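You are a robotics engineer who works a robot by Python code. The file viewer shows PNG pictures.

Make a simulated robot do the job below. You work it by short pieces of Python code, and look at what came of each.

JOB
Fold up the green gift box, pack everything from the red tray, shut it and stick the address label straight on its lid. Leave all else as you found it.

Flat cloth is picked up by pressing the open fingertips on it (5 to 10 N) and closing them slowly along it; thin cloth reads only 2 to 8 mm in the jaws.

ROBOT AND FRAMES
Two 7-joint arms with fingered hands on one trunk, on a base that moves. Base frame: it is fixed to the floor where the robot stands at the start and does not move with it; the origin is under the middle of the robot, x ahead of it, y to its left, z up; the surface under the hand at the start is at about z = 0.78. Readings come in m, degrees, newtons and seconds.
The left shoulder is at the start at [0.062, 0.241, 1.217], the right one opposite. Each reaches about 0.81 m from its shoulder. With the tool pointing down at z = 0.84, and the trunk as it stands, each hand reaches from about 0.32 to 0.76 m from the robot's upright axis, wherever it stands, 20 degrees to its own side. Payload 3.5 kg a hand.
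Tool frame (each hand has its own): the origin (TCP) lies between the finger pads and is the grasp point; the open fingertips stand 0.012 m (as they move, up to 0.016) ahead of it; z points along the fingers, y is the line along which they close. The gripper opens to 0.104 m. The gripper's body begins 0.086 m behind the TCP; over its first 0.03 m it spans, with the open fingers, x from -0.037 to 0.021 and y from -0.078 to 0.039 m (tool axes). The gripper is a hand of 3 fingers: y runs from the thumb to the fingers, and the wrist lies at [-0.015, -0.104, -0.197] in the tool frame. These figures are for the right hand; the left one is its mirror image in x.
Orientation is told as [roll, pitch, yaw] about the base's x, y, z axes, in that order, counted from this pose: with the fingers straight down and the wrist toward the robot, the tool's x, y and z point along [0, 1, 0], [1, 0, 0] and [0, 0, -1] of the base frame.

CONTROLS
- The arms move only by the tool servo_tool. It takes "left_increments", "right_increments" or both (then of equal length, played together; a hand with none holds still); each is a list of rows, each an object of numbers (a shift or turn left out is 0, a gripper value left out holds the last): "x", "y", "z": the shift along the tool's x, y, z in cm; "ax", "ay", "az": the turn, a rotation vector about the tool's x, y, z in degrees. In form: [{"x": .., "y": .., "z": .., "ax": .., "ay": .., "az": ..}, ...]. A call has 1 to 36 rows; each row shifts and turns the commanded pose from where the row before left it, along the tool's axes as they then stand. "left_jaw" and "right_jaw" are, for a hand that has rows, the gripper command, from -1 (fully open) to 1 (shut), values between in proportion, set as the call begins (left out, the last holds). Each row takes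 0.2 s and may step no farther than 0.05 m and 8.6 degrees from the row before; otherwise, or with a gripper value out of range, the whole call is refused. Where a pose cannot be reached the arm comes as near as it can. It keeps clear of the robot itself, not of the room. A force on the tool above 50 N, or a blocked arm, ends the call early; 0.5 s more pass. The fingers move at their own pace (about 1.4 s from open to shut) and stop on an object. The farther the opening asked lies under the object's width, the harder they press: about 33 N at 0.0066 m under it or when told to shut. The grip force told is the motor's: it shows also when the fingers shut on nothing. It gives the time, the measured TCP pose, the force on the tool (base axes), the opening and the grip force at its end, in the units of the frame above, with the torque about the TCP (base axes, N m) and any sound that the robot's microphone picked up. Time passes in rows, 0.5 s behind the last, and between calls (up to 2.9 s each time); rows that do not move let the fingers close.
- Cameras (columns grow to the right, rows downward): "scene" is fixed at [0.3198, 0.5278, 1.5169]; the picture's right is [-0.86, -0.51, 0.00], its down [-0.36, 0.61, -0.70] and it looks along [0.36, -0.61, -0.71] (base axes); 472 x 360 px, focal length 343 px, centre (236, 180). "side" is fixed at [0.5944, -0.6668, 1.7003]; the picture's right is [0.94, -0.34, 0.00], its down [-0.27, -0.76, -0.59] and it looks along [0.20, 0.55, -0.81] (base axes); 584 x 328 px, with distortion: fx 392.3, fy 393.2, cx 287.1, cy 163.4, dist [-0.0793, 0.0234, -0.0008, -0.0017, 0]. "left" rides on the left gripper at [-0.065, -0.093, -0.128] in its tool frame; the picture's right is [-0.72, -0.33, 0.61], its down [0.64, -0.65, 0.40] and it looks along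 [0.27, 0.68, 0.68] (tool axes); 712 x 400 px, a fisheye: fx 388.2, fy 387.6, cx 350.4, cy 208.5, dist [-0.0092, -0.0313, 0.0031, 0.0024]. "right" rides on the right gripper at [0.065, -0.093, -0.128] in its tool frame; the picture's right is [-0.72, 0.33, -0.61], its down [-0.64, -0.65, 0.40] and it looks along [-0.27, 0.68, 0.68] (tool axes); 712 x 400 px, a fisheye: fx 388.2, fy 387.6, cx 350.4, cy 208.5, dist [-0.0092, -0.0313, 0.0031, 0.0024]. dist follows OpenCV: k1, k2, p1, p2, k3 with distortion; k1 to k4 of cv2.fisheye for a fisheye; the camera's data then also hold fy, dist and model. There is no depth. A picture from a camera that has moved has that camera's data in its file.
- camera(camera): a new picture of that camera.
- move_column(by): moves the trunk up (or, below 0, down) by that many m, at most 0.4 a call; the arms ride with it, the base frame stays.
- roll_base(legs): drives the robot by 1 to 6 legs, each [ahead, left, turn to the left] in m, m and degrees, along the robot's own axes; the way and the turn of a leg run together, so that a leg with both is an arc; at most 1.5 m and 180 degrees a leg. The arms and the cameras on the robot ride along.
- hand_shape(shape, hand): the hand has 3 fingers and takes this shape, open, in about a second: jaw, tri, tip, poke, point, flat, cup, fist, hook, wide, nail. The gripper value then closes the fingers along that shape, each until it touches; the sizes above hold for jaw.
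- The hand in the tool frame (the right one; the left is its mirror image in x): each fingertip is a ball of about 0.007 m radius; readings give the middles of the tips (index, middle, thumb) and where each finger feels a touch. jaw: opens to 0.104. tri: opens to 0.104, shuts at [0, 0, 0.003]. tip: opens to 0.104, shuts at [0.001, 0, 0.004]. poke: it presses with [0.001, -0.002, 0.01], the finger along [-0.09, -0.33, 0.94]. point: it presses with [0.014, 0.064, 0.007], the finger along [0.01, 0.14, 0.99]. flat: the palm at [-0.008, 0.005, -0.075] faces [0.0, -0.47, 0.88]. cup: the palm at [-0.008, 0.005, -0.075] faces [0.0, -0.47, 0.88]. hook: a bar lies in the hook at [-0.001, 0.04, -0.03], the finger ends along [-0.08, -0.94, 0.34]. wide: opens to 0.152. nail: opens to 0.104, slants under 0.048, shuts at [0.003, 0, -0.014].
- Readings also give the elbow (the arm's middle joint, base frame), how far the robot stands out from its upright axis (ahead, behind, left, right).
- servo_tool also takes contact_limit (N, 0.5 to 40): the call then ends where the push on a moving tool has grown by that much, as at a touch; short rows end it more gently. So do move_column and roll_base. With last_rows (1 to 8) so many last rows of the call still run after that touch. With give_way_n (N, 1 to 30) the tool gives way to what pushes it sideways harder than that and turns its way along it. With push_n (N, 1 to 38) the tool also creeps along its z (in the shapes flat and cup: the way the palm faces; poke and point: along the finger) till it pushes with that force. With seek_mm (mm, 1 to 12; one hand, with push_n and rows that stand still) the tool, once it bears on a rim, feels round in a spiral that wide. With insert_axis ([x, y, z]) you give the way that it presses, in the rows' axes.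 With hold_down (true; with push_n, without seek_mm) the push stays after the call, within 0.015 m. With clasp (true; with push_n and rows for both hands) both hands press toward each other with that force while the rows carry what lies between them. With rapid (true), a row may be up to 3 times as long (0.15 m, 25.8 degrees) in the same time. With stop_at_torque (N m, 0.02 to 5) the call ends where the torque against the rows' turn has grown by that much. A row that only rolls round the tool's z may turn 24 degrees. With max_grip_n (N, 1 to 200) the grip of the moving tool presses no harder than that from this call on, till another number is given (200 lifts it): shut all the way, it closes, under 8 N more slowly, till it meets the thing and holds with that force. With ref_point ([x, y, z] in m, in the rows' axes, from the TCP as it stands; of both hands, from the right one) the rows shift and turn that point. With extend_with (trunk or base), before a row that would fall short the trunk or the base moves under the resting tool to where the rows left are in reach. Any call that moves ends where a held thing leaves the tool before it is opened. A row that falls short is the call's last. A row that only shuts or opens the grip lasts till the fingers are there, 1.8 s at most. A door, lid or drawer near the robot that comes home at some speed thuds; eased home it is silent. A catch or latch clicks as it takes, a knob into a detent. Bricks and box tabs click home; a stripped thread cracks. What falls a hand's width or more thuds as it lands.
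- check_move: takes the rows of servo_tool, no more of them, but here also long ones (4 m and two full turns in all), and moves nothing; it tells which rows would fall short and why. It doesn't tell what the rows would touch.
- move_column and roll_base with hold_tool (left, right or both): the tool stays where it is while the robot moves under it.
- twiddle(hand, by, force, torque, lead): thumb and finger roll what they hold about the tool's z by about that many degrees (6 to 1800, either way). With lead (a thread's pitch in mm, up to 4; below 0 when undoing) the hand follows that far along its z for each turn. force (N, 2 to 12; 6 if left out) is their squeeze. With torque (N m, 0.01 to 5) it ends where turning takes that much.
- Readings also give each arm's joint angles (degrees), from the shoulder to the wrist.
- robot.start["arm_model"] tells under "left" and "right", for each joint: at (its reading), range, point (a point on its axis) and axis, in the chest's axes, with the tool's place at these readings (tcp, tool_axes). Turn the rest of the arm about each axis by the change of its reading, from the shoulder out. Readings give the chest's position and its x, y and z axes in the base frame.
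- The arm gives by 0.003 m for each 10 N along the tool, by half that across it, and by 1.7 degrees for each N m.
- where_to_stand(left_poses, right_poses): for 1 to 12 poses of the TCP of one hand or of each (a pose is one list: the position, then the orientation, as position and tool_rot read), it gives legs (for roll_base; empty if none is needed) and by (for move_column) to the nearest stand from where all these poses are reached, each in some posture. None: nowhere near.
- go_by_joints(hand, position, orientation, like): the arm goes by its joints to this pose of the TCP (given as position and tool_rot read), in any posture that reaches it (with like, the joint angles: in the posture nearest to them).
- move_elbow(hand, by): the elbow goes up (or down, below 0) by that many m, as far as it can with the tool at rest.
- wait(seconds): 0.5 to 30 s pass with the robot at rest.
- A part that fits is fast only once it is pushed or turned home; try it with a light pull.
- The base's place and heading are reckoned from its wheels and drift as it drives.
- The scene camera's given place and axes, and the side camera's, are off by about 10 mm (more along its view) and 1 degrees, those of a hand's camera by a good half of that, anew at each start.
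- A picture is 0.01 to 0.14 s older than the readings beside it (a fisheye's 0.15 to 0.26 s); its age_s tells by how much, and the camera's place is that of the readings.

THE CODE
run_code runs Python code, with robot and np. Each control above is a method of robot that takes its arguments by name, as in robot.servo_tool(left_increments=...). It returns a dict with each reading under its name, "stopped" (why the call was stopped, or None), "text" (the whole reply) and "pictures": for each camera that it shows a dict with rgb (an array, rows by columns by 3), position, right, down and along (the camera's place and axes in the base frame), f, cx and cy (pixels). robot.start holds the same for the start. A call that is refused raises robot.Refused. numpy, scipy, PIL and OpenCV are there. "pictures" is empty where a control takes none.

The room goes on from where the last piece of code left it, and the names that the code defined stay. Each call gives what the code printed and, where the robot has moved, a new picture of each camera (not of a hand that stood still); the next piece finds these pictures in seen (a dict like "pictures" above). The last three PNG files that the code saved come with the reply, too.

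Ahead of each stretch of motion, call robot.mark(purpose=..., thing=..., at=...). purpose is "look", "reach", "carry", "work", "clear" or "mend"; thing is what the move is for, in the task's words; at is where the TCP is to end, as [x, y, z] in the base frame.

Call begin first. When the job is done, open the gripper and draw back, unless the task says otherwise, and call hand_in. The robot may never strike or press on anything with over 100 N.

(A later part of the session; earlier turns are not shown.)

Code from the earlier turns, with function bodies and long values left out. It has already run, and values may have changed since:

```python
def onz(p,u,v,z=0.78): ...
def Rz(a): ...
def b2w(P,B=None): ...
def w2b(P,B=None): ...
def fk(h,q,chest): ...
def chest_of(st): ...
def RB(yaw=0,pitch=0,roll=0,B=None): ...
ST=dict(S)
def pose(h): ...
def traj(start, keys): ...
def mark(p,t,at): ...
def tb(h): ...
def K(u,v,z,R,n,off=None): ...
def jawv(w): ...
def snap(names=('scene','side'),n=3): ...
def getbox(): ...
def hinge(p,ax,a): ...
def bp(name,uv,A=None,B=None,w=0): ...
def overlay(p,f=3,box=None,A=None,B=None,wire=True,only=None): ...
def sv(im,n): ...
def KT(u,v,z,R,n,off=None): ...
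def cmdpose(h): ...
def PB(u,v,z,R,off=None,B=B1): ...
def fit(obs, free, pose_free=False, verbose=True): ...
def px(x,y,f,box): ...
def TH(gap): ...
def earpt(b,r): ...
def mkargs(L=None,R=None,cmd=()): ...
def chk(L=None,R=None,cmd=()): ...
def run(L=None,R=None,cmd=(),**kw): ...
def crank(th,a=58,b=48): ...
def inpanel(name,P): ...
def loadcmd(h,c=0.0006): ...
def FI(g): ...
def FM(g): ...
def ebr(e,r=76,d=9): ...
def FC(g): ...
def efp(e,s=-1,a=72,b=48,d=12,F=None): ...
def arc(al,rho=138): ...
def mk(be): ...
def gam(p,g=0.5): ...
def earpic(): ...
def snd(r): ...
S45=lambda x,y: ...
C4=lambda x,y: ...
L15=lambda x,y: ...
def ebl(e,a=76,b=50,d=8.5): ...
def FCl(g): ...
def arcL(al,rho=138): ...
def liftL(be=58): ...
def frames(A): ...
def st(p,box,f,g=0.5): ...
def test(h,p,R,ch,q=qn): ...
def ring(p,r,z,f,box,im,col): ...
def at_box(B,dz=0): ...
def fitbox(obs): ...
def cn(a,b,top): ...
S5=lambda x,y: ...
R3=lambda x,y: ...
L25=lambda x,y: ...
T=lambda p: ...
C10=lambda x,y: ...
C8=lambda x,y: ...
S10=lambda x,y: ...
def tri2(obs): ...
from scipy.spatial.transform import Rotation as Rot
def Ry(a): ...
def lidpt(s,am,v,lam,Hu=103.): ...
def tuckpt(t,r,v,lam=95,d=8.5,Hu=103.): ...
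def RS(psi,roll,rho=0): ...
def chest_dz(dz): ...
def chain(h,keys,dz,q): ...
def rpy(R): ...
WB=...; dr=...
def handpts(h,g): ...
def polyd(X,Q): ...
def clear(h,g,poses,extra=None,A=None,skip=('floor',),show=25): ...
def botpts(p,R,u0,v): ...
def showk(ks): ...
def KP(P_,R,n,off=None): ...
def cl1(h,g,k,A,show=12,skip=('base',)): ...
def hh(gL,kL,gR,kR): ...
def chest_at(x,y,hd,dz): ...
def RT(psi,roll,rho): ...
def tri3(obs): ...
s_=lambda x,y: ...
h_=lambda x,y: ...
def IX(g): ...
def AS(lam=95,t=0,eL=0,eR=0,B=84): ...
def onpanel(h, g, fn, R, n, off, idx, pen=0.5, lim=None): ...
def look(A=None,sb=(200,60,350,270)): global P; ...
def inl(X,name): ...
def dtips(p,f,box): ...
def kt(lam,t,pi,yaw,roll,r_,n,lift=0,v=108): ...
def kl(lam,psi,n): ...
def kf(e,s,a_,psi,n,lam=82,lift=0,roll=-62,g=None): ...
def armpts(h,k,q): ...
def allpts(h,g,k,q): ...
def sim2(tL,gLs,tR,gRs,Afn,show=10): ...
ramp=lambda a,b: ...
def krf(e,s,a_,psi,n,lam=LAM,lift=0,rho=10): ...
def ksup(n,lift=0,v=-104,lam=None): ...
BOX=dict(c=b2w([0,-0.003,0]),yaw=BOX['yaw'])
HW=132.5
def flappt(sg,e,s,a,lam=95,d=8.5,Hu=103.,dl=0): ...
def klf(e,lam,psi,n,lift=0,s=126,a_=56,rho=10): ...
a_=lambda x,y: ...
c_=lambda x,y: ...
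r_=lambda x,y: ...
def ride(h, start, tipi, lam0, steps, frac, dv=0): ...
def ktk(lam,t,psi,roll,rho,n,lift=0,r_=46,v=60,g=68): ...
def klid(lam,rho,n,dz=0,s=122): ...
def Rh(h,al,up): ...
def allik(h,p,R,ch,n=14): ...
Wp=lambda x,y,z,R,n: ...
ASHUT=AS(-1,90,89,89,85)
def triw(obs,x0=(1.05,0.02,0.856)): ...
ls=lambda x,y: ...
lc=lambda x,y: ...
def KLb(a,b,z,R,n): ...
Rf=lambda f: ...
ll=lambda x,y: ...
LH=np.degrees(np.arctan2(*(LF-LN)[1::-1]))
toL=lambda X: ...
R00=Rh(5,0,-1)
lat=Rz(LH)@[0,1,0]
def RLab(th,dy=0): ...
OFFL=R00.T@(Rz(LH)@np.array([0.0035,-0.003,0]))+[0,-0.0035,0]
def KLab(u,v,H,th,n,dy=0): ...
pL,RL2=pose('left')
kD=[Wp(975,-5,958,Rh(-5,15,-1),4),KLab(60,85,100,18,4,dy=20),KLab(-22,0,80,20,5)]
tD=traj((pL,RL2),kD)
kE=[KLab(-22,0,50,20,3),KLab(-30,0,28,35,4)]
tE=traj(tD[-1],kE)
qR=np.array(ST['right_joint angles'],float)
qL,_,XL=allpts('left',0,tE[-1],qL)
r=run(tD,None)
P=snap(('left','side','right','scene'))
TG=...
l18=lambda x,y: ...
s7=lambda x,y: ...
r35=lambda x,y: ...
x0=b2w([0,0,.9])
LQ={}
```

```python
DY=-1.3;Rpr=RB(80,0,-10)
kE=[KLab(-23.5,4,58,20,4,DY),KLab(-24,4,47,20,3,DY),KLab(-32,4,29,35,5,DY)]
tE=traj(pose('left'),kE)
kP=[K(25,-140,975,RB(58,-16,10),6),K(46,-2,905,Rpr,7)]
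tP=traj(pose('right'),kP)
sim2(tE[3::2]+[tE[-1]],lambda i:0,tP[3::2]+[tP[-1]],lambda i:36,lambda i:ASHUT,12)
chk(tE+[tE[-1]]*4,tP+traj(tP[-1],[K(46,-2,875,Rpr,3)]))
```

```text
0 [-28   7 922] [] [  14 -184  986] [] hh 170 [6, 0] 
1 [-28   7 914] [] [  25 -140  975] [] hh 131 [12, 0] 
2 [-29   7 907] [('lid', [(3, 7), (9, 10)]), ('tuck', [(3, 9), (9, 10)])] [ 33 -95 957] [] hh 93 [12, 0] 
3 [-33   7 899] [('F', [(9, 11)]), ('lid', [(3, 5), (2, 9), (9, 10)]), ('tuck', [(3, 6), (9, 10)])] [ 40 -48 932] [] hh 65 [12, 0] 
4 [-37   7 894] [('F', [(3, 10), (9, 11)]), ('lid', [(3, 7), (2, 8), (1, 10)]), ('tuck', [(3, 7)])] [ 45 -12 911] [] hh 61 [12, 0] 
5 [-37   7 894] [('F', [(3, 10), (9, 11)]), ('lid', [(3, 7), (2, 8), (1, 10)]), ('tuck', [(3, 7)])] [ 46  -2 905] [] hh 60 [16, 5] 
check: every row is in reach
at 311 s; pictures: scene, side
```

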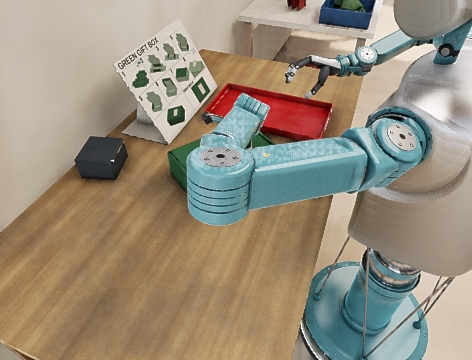

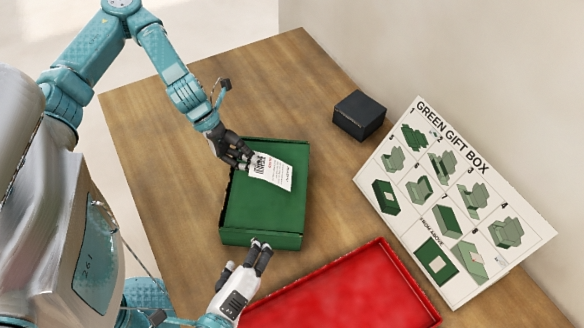

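```python
print(tE, tP, DY, TG)
print(tb('left'), tb('right'))
```

```text
[(array([ 0.71576051, -0.12184649,  0.94057738]), array([[-0.68301504, -0.31077798,  0.66098979],
       [-0.72179312,  0.14863627, -0.67596002],
       [ 0.11182643, -0.93878875, -0.32583821]])), (array([ 0.71650569, -0.11985306,  0.93423193]), array([[-0.68839994, -0.30850167,  0.65645429],
       [-0.71678568,  0.15082693, -0.68078596],
       [ 0.11101262, -0.93919005, -0.32495883]])), (array([ 0.71712161, -0.11807442,  0.92747255]), array([[-0.69312005, -0.30647953,  0.65242233],
       [-0.71233491,  0.15274602, -0.68501652],
       [ 0.11028863, -0.93954188, -0.3241874 ]])), (array([ 0.71729435, -0.11726528,  0.92190815]), array([[-0.69514204, -0.30560548,  0.65067874],
       [-0.71041041,  0.15356779, -0.68682893],
       [ 0.10997539, -0.93969262, -0.32385675]])), (array([ 0.71716599, -0.11720439,  0.91786851]), array([[-0.69514204, -0.30560548,  0.65067874],
       [-0.71041041,  0.15356779, -0.68682893],
       [ 0.10997539, -0.93969262, -0.32385675]])), (array([ 0.71703958, -0.11714442,  0.91433817]), array([[-0.69514204, -0.30560548,  0.65067874],
       [-0.71041041,  0.15356779, -0.68682893],
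       [ 0.10997539, -0.93969262, -0.32385675]])), (array([ 0.7168426 , -0.11705097,  0.91090815]), array([[-0.69514204, -0.30560548,  0.65067874],
       [-0.71041041,  0.15356779, -0.68682893],
       [ 0.10997539, -0.93969262, -0.32385675]])), (array([ 0.71600433, -0.11665243,  0.90706553]), array([[-0.69279576, -0.32495385,  0.64376939],
       [-0.71158943,  0.16329041, -0.68335696],
       [ 0.11693811, -0.93152629, -0.34436063]])), (array([ 0.7143325, -0.1158572,  0.902929 ]), array([[-0.68643744, -0.37164767,  0.62504532],
       [-0.71478451,  0.18675421, -0.67394805],
       [ 0.13374138, -0.90939588, -0.39384308]])), (array([ 0.7123223 , -0.1149009 ,  0.89903702]), array([[-0.67725114, -0.42864294,  0.59799342],
       [-0.71940065,  0.21539453, -0.66035438],
       [ 0.15425173, -0.87742261, -0.4542422 ]])), (array([ 0.71046891, -0.11401916,  0.89592803]), array([[-0.66746281, -0.48014628,  0.56916864],
       [-0.72431932,  0.24127513, -0.64586983],
       [ 0.17278576, -0.84335393, -0.50882141]])), (array([ 0.70926752, -0.11344759,  0.89414049]), array([[-0.66050933, -0.51250813,  0.54869194],
       [-0.72781347,  0.25753707, -0.63558022],
       [ 0.18443152, -0.81915204, -0.54311596]]))] [(array([ 0.631557  , -0.35524477,  0.99828261]), array([[-0.50431727,  0.82088318,  0.26798301],
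       [ 0.65498797,  0.16140769,  0.73819937],
       [ 0.56272093,  0.54781234, -0.6190693 ]])), (array([ 0.64356986, -0.34214999,  0.99536281]), array([[-0.50595455,  0.82825188,  0.24085019],
       [ 0.70237184,  0.23352473,  0.67241356],
       [ 0.50068333,  0.50937709, -0.6998937 ]])), (array([ 0.65808229, -0.3259394 ,  0.99125763]), array([[-0.51347919,  0.83235667,  0.20861805],
       [ 0.74796282,  0.31498572,  0.58423936],
       [ 0.42058382,  0.4560333 , -0.78431045]])), (array([ 0.67363803, -0.30803673,  0.98628408]), array([[-0.52762774,  0.83090145,  0.17666844],
       [ 0.78242304,  0.39436735,  0.48196325],
       [ 0.3307917 ,  0.39252664, -0.8581956 ]])), (array([ 0.6887808 , -0.28986571,  0.9807592 ]), array([[-0.54756444,  0.82310982,  0.15054372],
       [ 0.80091544,  0.46345804,  0.37913205],
       [ 0.24229661,  0.32817202, -0.9130145 ]])), (array([ 0.70205432, -0.27285009,  0.975     ]), array([[-0.57119374,  0.80963352,  0.13502323],
       [ 0.80366347,  0.51818685,  0.29258745],
       [ 0.16692134,  0.27563736, -0.94665797]])), (array([ 0.71471871, -0.25534807,  0.96736648]), array([[-0.6021606 ,  0.78826297,  0.12666533],
       [ 0.79208405,  0.56997149,  0.21848423],
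       [ 0.1000274 ,  0.23189218, -0.9675849 ]])), (array([ 0.72839829, -0.23574096,  0.9568464 ]), array([[-0.64192915,  0.75714508,  0.12107143],
       [ 0.76605908,  0.62652461,  0.14359806],
       [ 0.03287033,  0.18492765, -0.98220227]])), (array([ 0.74218313, -0.21548705,  0.94469839]), array([[-0.68479338,  0.718848  ,  0.11964775],
       [ 0.72812718,  0.68165189,  0.07198275],
       [-0.02981346,  0.13641209, -0.99020346]])), (array([ 0.75516329, -0.19604466,  0.9321811 ]), array([[-0.72570623,  0.67701359,  0.12248703],
       [ 0.68284125,  0.7305241 ,  0.007898  ],
       [-0.08413267,  0.08937082, -0.99243869]])), (array([ 0.76642885, -0.17887211,  0.92055318]), array([[-0.76071657,  0.63624312,  0.1284718 ],
       [ 0.63648143,  0.77000274, -0.04457769],
       [-0.12728588,  0.04785893, -0.99071077]])), (array([ 0.77506986, -0.1654277 ,  0.91107326]), array([[-0.7870813 ,  0.60175766,  0.13561249],
       [ 0.59640055,  0.79850832, -0.08179764],
       [-0.15751005,  0.01649797, -0.98737956]])), (array([ 0.78017639, -0.15716974,  0.905     ]), array([[-8.02946416e-01,  5.78992091e-01,  1.41581117e-01],
       [ 5.70195900e-01,  8.15333158e-01, -1.00540921e-01],
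       [-1.73648178e-01, -3.05412118e-17, -9.84807753e-01]]))] -1.3 [array([[ 0.7098113 , -0.07918357,  0.866     ],
       [ 0.67697941, -0.1483907 ,  0.866     ],
       [ 0.77961557, -0.19708134,  0.866     ],
       [ 0.81244746, -0.12787421,  0.866     ],
       [ 0.7098113 , -0.07918357,  0.866     ]]), array([[ 0.71946824,  0.02049784,  0.864     ],
       [ 0.60588532, -0.2189263 ,  0.864     ],
       [ 0.77574094, -0.29950588,  0.867     ],
       [ 0.88932386, -0.06008174,  0.867     ],
       [ 0.71946824,  0.02049784,  0.864     ]])]
[[-22.4   5.4 940.7]
 [-27.4  -9.8 943.1]
 [-21.    1.  952.4]] [[  12.8 -235.3 1021. ]
 [  24.8 -240.6 1010.8]
 [ -31.8 -269.3  977.5]]
at 311 s; pictures: none, as the robot has not moved
```

```python
P=snap(('left','side','right','scene'))
sv(dr(gam(P['side'],0.8),TG,7,(205,120,325,260)),'a')
sv(dr(gam(P['left'],0.8),TG,1.8,(0,0,712,400)),'b')
sv(dr(gam(P['scene'],0.8),TG,2.5,(0,0,472,360)),'c')
```

```text
at 311 s; pictures: a.png, b.png, c.png
```

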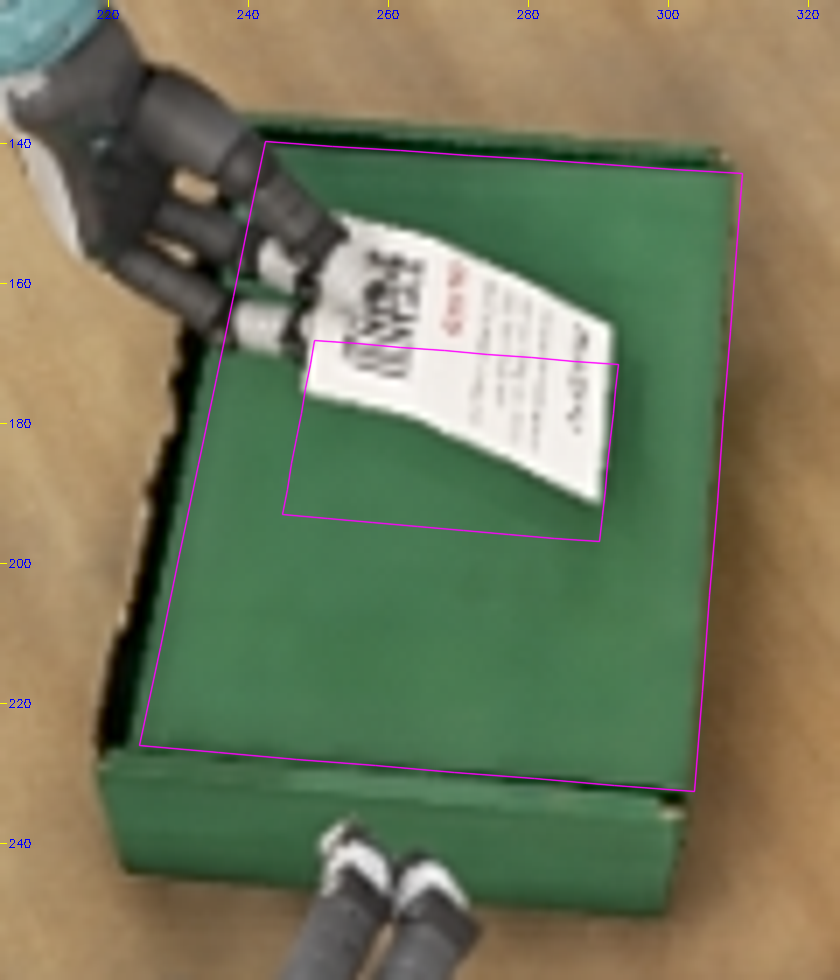

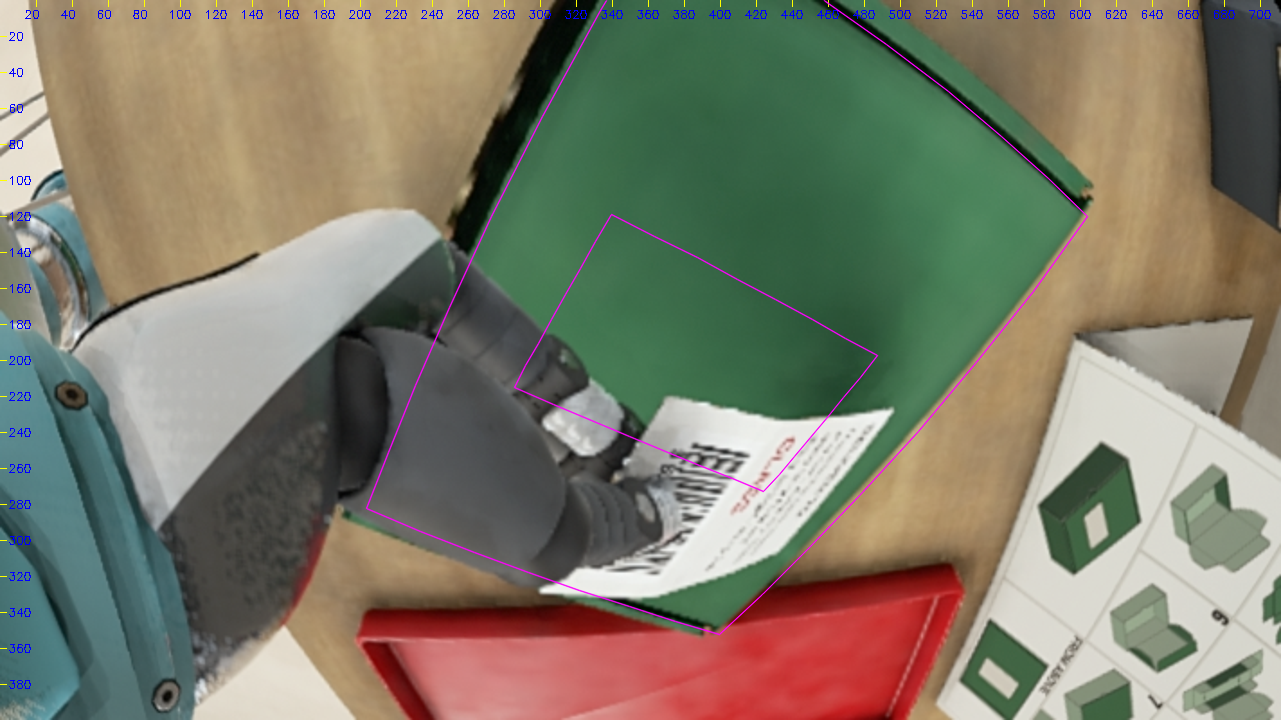

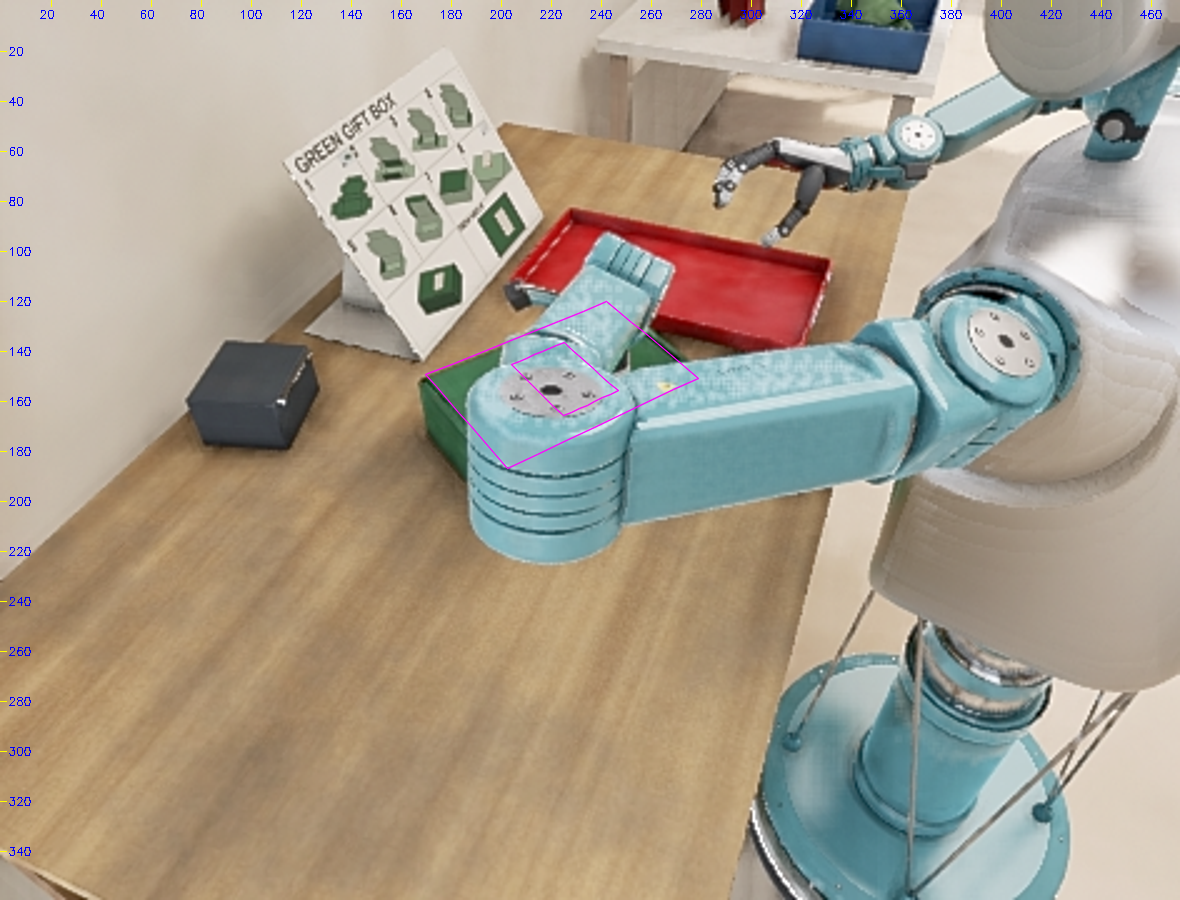

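```python
sv(overlay(gam(P['left'],1.0),5,(500,170,712,400),wire=False),'a')
sv(overlay(gam(P['scene'],1.0),8,(105,10,225,150),wire=False),'b')
```

```text
at 311 s; pictures: a.png, b.png
```

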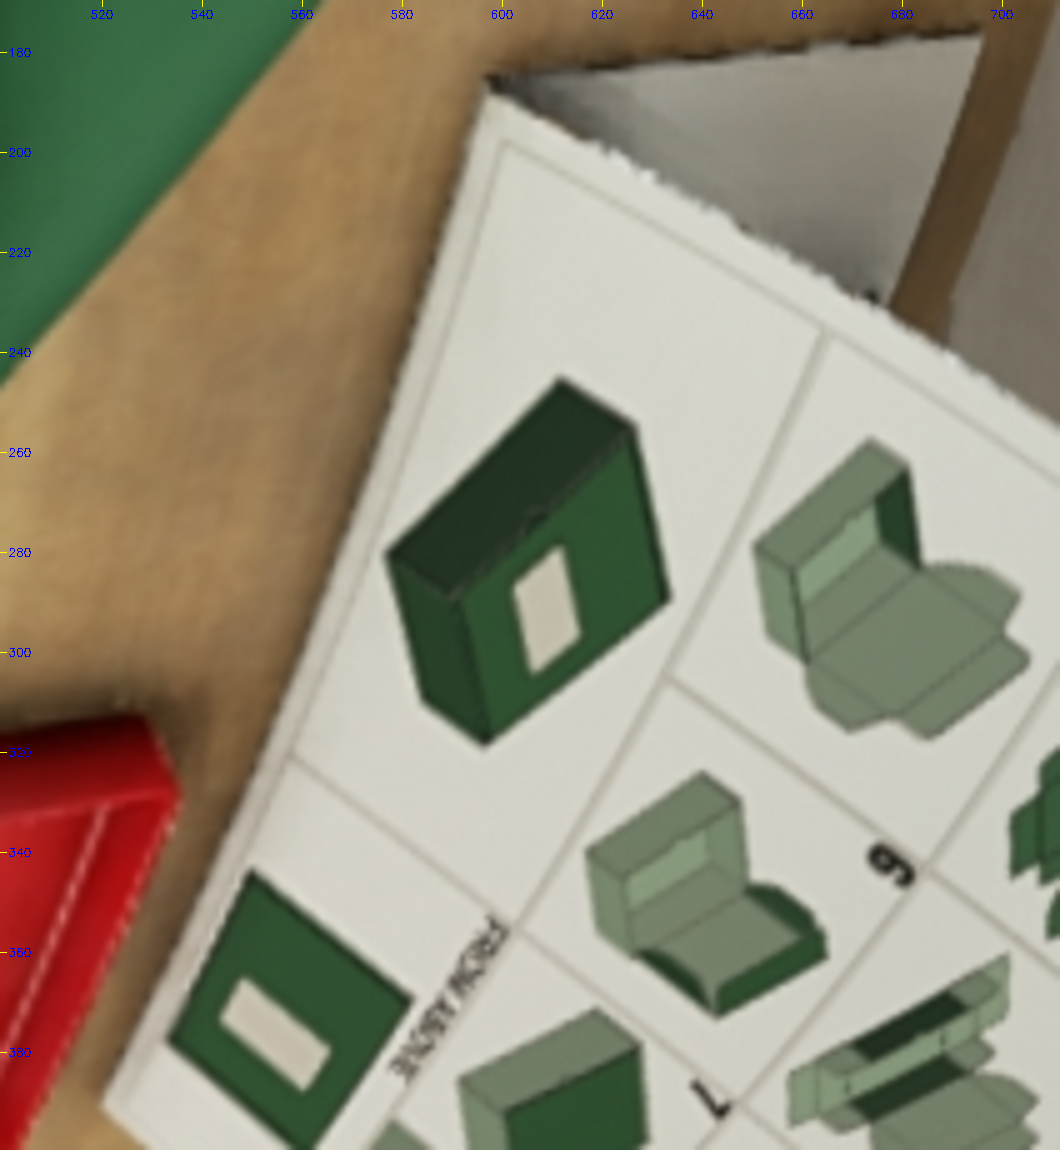

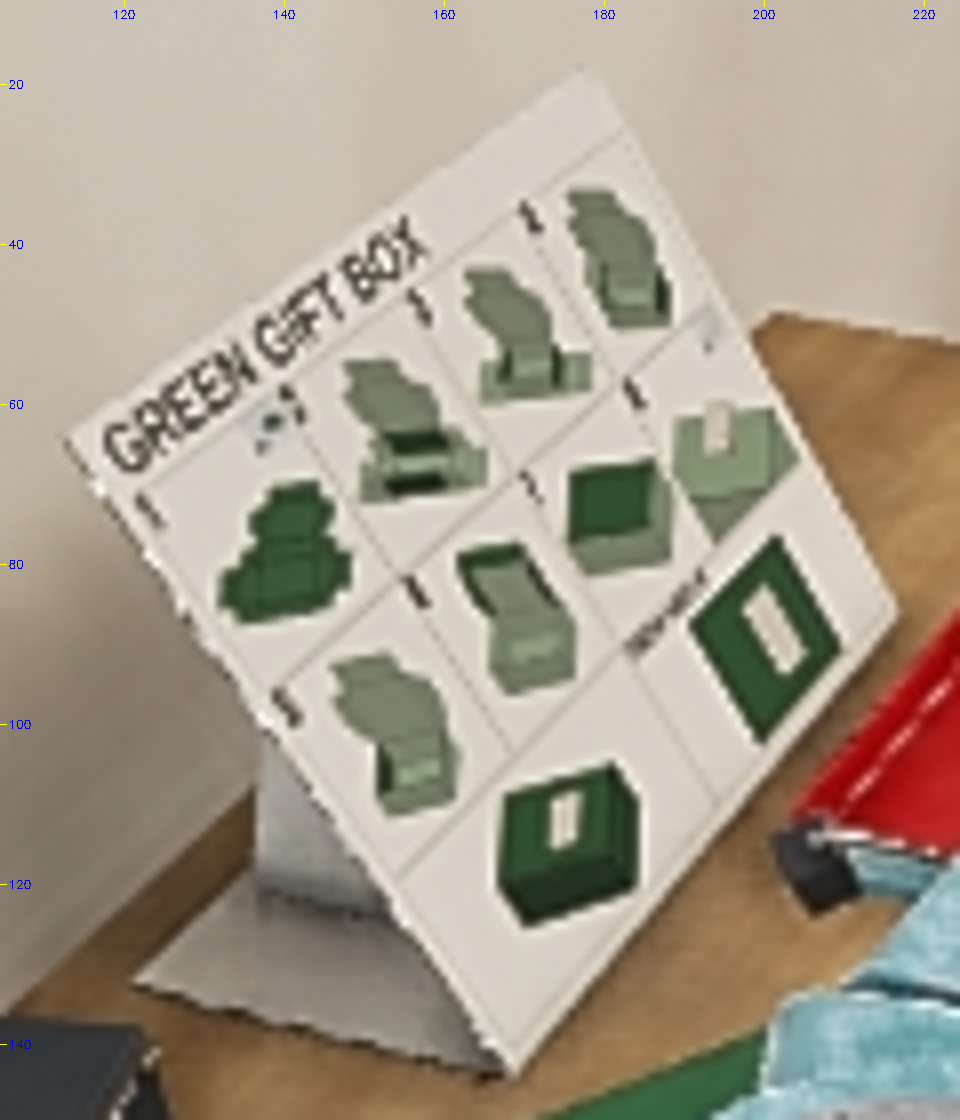

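```python
mark('carry','address label',tE[-1][0])
r=run(tE,tP,right_jaw=jawv(36))
print(r['stopped']);print(r['text'])
print(tb('left'),tb('right'))
P=snap(('left','side','right','scene'))
sv(dr(gam(P['side'],0.8),TG,7,(205,120,325,260)),'a')
sv(dr(gam(P['left'],0.8),TG,1.8,(0,0,712,400)),'b')
sv(dr(gam(P['right'],0.8),TG,1.8,(0,0,712,400)),'c')
```

```text
t 314.7 stopped None
  left box [-37.8   9.9 893.8] rot [ 18.7  55.  178.5] F [-0.5 -0.   0.5] T [0.0, 0.03, 0.02] w 0.0002 12.0 q [123, 63, -122, 127, -92, 52, 34]
  right box [ 47.1  -1.6 905.5] rot [-9.9  0.1 80. ] F [-0.  -0.4  0.5] T [-0.02, -0.02, 0.01] w 0.0353 0.1 q [124, -18, -132, 62, 128, -25, -3]
   left_touch : [[-0.0053, -0.0028, 0.0022], [0.0102, -0.0026, 0.0028], [-0.0003, -0.0033, 0.0032]]
   left joints allow a turn about the tool's z of : [80.0, -250.0]
   right joints allow a turn about the tool's z of : [10.0, -30.0]
None
t: 314.7
left_position: [0.7096, -0.1105, 0.8938]
left_tool_rot: [18.7, 55.0, 153.1]
left_contact_force: [-0.5, 0.2, 0.5]
left_wrist_torque: [0.0, 0.03, 0.02]
left_grip_width: 0.0002
left_gripper_force: 12.0
left_shape: jaw
left_fingertips: [[-0.0061, 0.0019, 0.0045], [0.01, 0.0024, 0.0025], [-0.0013, -0.0092, 0.003]]
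left_touch: [[-0.0053, -0.0028, 0.0022], [0.0102, -0.0026, 0.0028], [-0.0003, -0.0033, 0.0032]]
left_joint angles: [122.7, 63.2, -121.7, 126.8, -91.6, 52.3, 33.6]
left_elbow: [0.5402, 0.2257, 1.1636]
right_position: [0.7813, -0.1573, 0.9055]
right_tool_rot: [-9.9, 0.1, 54.6]
right_contact_force: [-0.2, -0.4, 0.5]
right_wrist_torque: [-0.02, -0.02, 0.01]
right_grip_width: 0.0353
right_gripper_force: 0.1
right_shape: jaw
right_fingertips: [[0.0057, 0.0253, 0.0037], [-0.0108, 0.025, 0.0044], [0.0007, -0.0256, 0.003]]
right_joint angles: [123.8, -18.5, -131.8, 61.9, 127.6, -25.3, -2.9]
right_elbow: [0.521, -0.4107, 1.2089]
left joints allow a turn about the tool's z of: [80.0, -250.0]
right joints allow a turn about the tool's z of: [10.0, -30.0]
trunk travel left (down, up): [-0.225, 0.529]
robot x, y, heading: [0.1944, -0.2121, -12.4]
stands out: [0.599, 0.24, 0.57, 0.307]
chest position: [0.266, -0.2273, 1.1265]
chest axes: [[0.9572, -0.2087, -0.2005], [0.213, 0.9771, -0.0001], [0.1959, -0.0426, 0.9797]]
[[-3.370e+01  1.410e+01  8.887e+02]
 [-4.010e+01 -3.000e-01  8.923e+02]
 [-2.980e+01  1.000e+01  8.995e+02]] [[ 46.6  24.1 900.8]
 [ 62.6  21.  903. ]
 [ 42.4 -26.8 902.5]]
at 315 s; pictures: scene, right, left, side, a.png, b.png, c.png
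```

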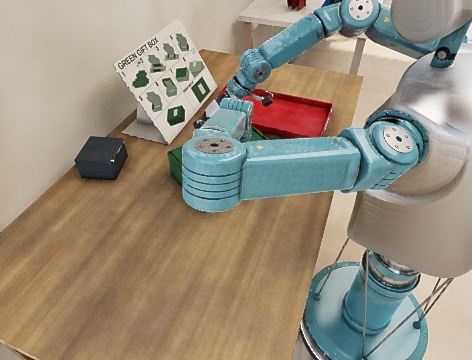

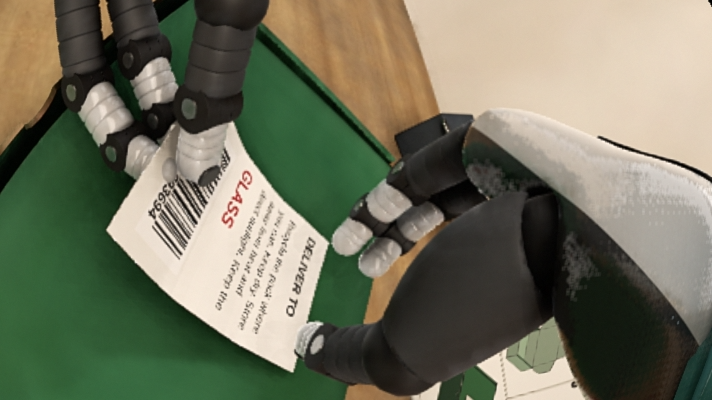

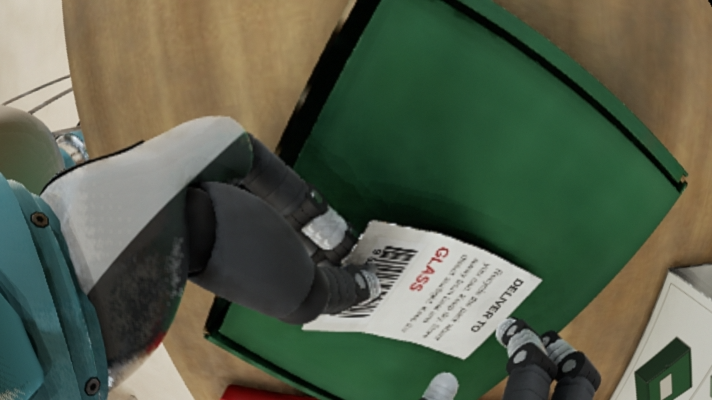

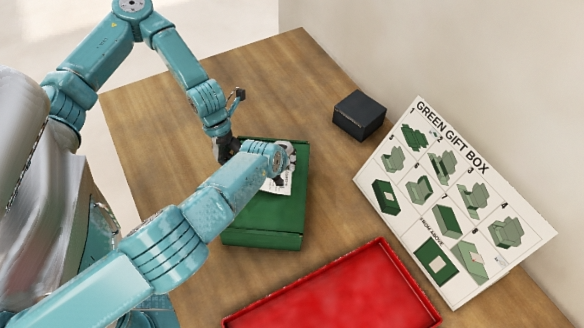

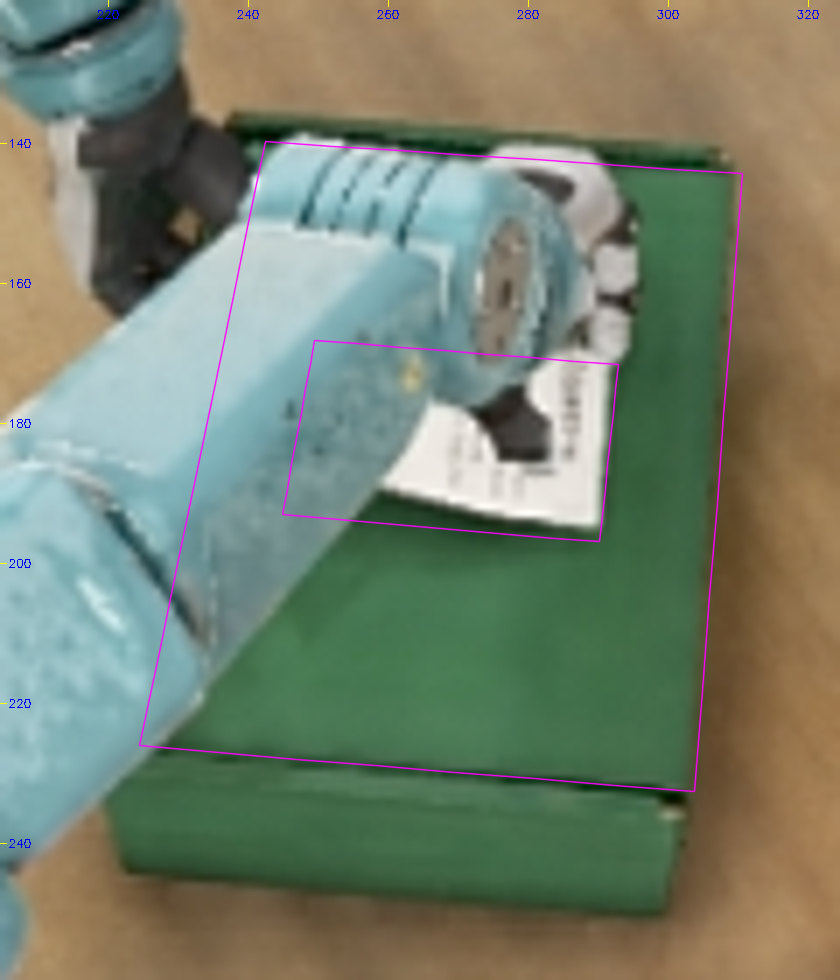

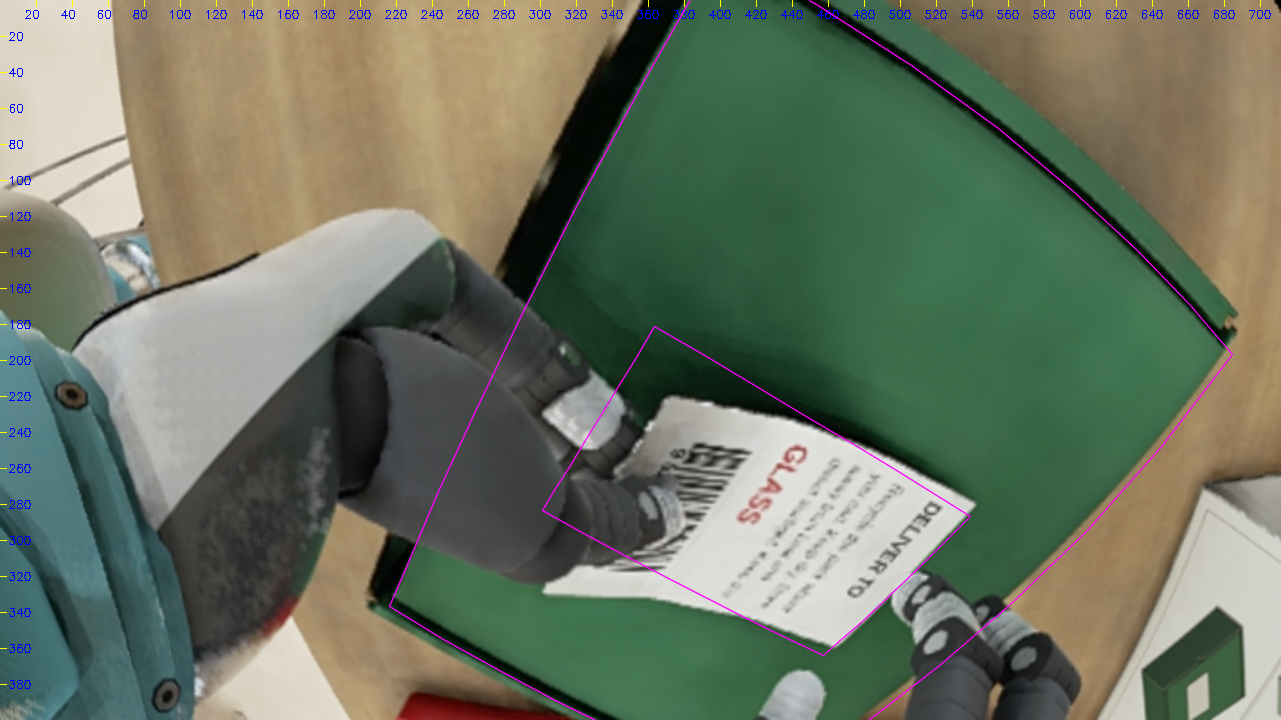

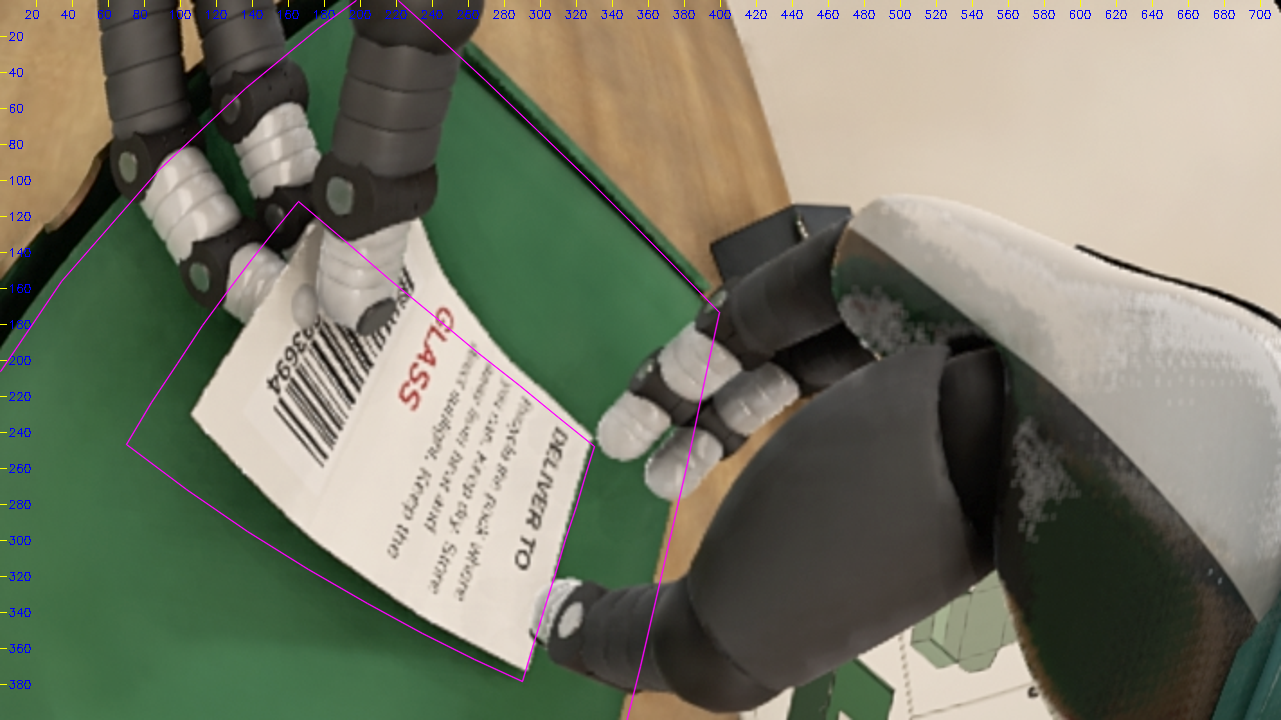

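```python
def f18(x,y): return (x/1.8-0.5,y/1.8-0.5)
L={'FL':(975,503),'FR':(835,646),'NL':(668,396),'NR':(543,593)}
Rr={'FL':(595,444),'FR':(526,671),'NL':(419,219),'NR':(191,413)}
for k in L:
    try:
        o=triw([(P['left'],f18(*L[k])),(P['right'],f18(*Rr[k]))],b2w(np.array([0,0,0.87])))
        print(k,o)
    except Exception as e: print(k,e)
```

```text
FL (array([ 0.8150405 , -0.12591005,  0.86254004]), array([ 1.1,  1.1, -1.4, -0.5]))
FR (array([ 0.78357058, -0.19464588,  0.86313088]), array([-0., -0.,  0.,  0.]))
NL (array([ 0.72473904, -0.08903386,  0.89282329]), array([ 14.7,   9.3, -14.3,  -9.6]))
NR (array([ 0.68578284, -0.14918221,  0.90124604]), array([-4.3, -2.4,  2.6,  1.4]))
at 315 s; pictures: none, as the robot has not moved
```

```python
tp=traj(pose('right'),[K(43,-1,886,Rpr,3),K(42,-1,866,Rpr,7)])
chk(None,tp)
mark('work','address label',b2w(np.array([42,-1,874])/1000.))
r=run(None,tp,contact_limit=8)
print(tb('left'),tb('right'))
P=snap(('left','side','right','scene'))
sv(dr(gam(P['left'],0.8),TG,1.8,(0,0,712,400)),'b')
sv(dr(gam(P['right'],0.8),TG,1.8,(0,0,712,400)),'c')
```

```text
check: every row is in reach
t 316.9 stopped stopped in row 8 (right hand): the force on the tool changed by as much as was asked; the commanded pose now lies on the row's line, as far along as the tool got
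  left box [-37.7  10.  893.4] rot [ 18.6  55.  178.5] F [-0.5 -0.4  0.7] T [0.01, -0.01, -0.01] w 0.0002 12.3 q [123, 63, -122, 127, -91, 53, 33]
  right box [ 4.220e+01 -5.000e-01  8.793e+02] rot [-10.   -0.3  79.9] F [ 1.1 -0.2  1.7] T [0.05, -0.03, -0.04] w 0.0371 0.1 q [119, -17, -129, 63, 115, -25, 5]
   left_touch : [[-0.0057, -0.0034, 0.0024], [0.0096, -0.0023, 0.0029], [0.0, -0.003, 0.0034]]
   right_touch : [[0.0089, 0.0256, 0.0118], None, None]
   right joints allow a turn about the tool's z of : [0.0, -30.0]
   stopped in row 8 (right hand) : the force on the tool changed by as much as was asked; the commanded pose now lies on the row's line, as far along as the tool got
[[-3.360e+01  1.430e+01  8.883e+02]
 [-4.000e+01 -2.000e-01  8.919e+02]
 [-2.980e+01  1.010e+01  8.991e+02]] [[ 41.8  25.3 874.8]
 [ 57.8  22.1 877. ]
 [ 37.6 -25.7 876.1]]
at 317 s; pictures: scene, right, side, b.png, c.png
```

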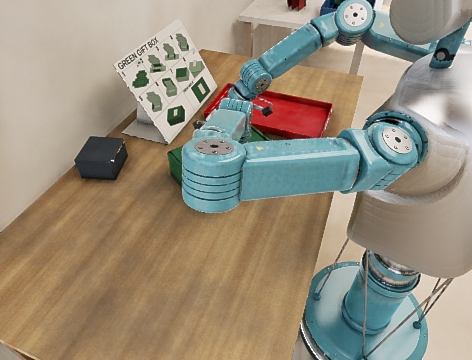

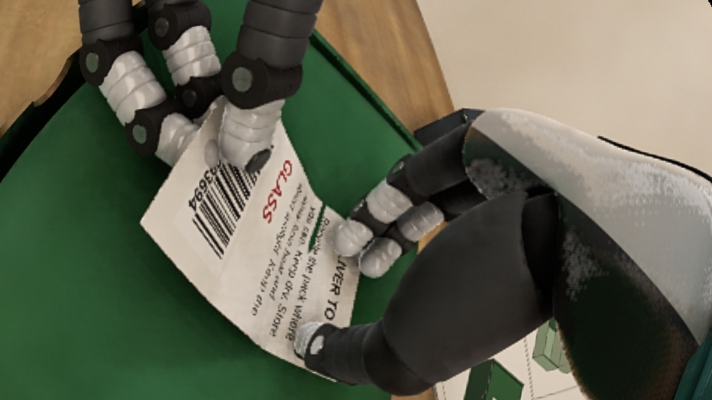

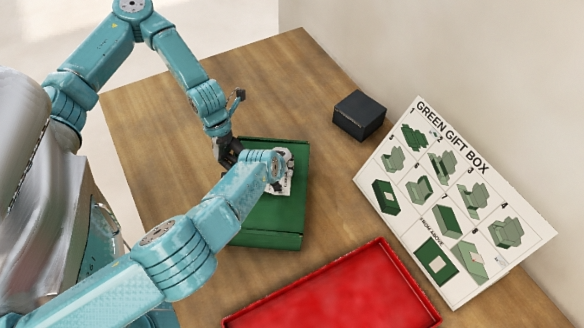

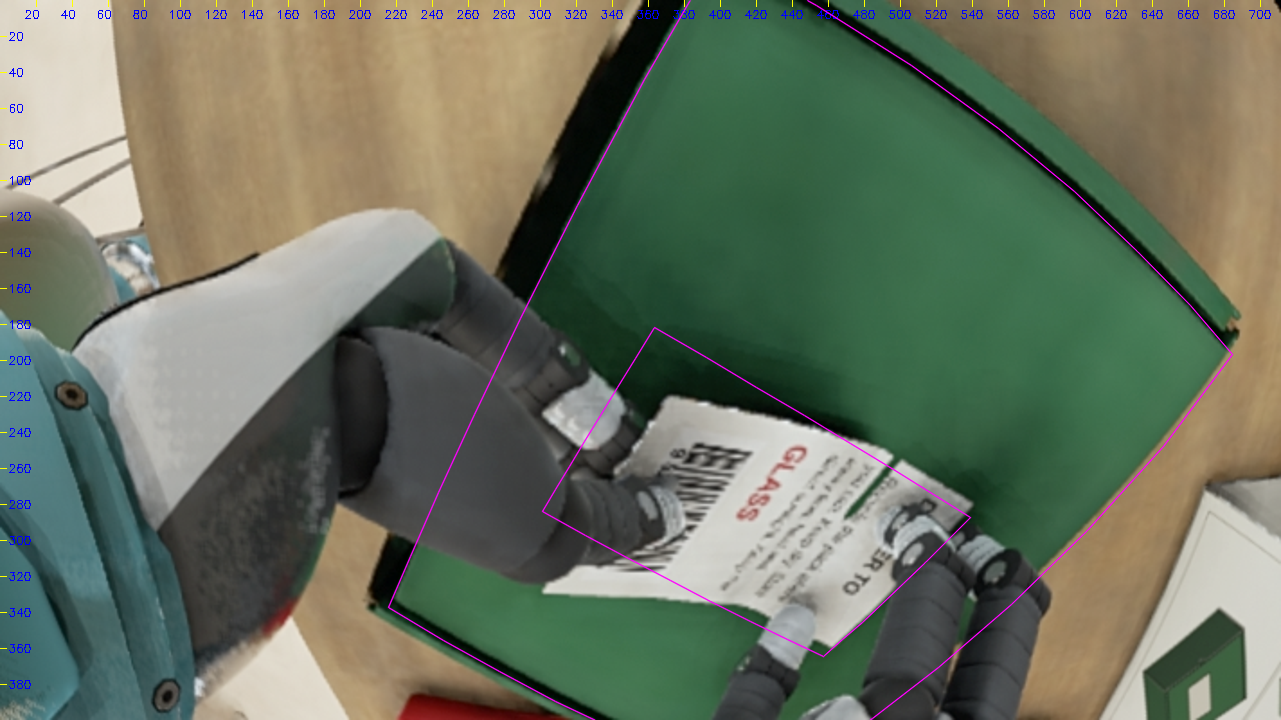

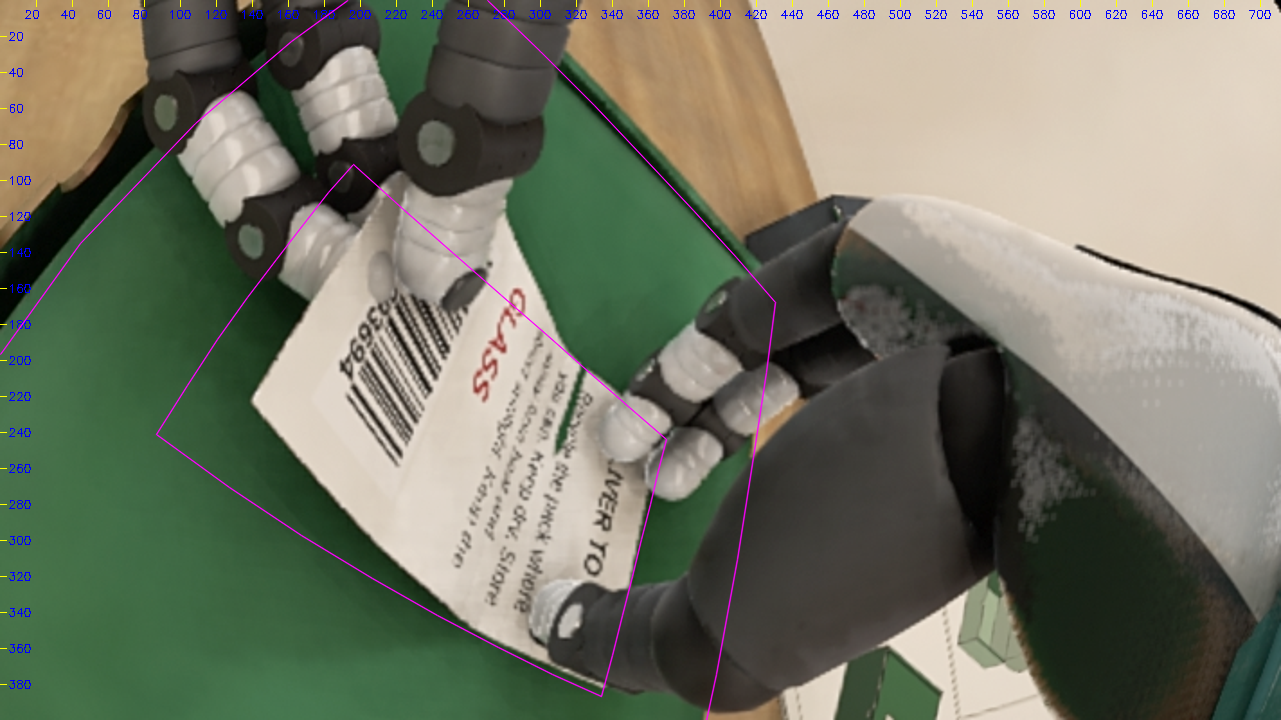

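```python
pL=pose('left')
for g in (0,8,14,20,30):
    Hp=handpts('left',g);X=w2b(pL[0]+Hp[:,:3]@pL[1].T/1000)*1000
    zz=X[:,2]-Hp[:,3];j=np.argsort(zz)[:4]
    print(g,[(int(i),X[i].round().astype(int).tolist(),round(float(zz[i]),1)) for i in j])
print(w2b(pL[0])*1000, Rz(-BOX['yaw'])@pL[1])
```

```text
0 [(3, [-89, 32, 880], 871.4), (2, [-72, 26, 882], 873.5), (1, [-55, 20, 883], 875.6), (9, [-96, 10, 884], 875.7)]
8 [(3, [-90, 32, 878], 869.6), (2, [-73, 26, 879], 871.2), (1, [-57, 20, 880], 872.8), (9, [-97, 10, 882], 873.9)]
14 [(3, [-91, 32, 877], 868.3), (2, [-75, 26, 878], 869.5), (1, [-58, 20, 878], 870.7), (0, [-41, 15, 879], 871.9)]
20 [(3, [-92, 32, 875], 866.9), (2, [-76, 26, 876], 867.8), (1, [-59, 20, 876], 868.6), (0, [-43, 15, 876], 869.5)]
30 [(3, [-94, 32, 873], 864.7), (2, [-78, 26, 873], 864.9), (1, [-62, 20, 873], 865.1), (0, [-46, 15, 872], 865.4)]
[-37.72073327  10.04864612 893.4       ] [[-0.28632984 -0.57337453  0.76763069]
 [-0.94050275  0.0152178  -0.33944514]
 [ 0.18294754 -0.81915204 -0.54361763]]
at 317 s; pictures: none, as the robot has not moved
```

```python
mark('work','address label',pose('right')[0])
r=run(None,[pose('right')]*4,push_n=7,hold_down=True)
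print(tb('right'))
pL=pose('left')
RL0=pL[1]
tO=traj(pL,[K(-39,10.5,896,RL0,2),K(-56,16,899,RL0,3),K(-80,26,905,RL0,3)])
chk(tO,None)
```

```text
t 317.9 stopped None
  left box [-36.8   7.6 894.5] rot [ 18.6  55.  178.5] F [-1.3 -0.2  0.1] T [0.0, 0.01, 0.0] w 0.0002 12.0 q [123, 63, -122, 127, -91, 52, 33]
  right box [ 4.270e+01 -3.000e-01  8.795e+02] rot [-9.8 -0.8 79.9] F [ 0.8 -0.4  6.7] T [0.18, -0.07, -0.03] w 0.0357 0.1 q [119, -17, -129, 63, 114, -24, 6]
   left_mean force : [-0.48, 0.25, 0.22]
   left_touch : [[-0.0061, -0.0028, 0.0026], [0.0102, -0.003, 0.0026], [0.0006, -0.0034, 0.003]]
   right_mean force : [0.37, -0.2, 5.95]
   right_still pressing with : 7
   right_touch : [[0.0099, 0.026, 0.0123], None, None]
   right joints allow a turn about the tool's z of : [0.0, -30.0]
[[ 42.2  25.6 875.2]
 [ 58.3  22.3 877.4]
 [ 38.  -25.4 876.1]]
check: every row is in reach
at 318 s; pictures: scene, side
```

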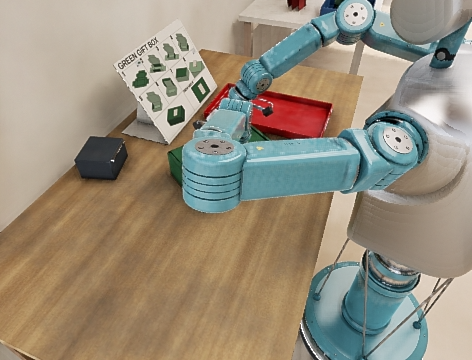

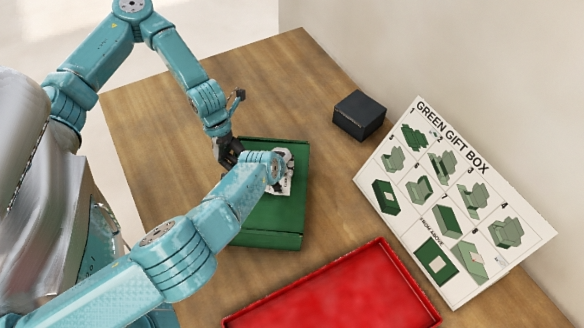

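```python
P=snap(('left','right'))
sv(dr(gam(P['left'],0.8),TG,4,(280,160,580,400)),'b')
sv(dr(gam(P['right'],0.8),TG,3,(60,60,440,400)),'c')
```

```text
at 318 s; pictures: b.png, c.png
```

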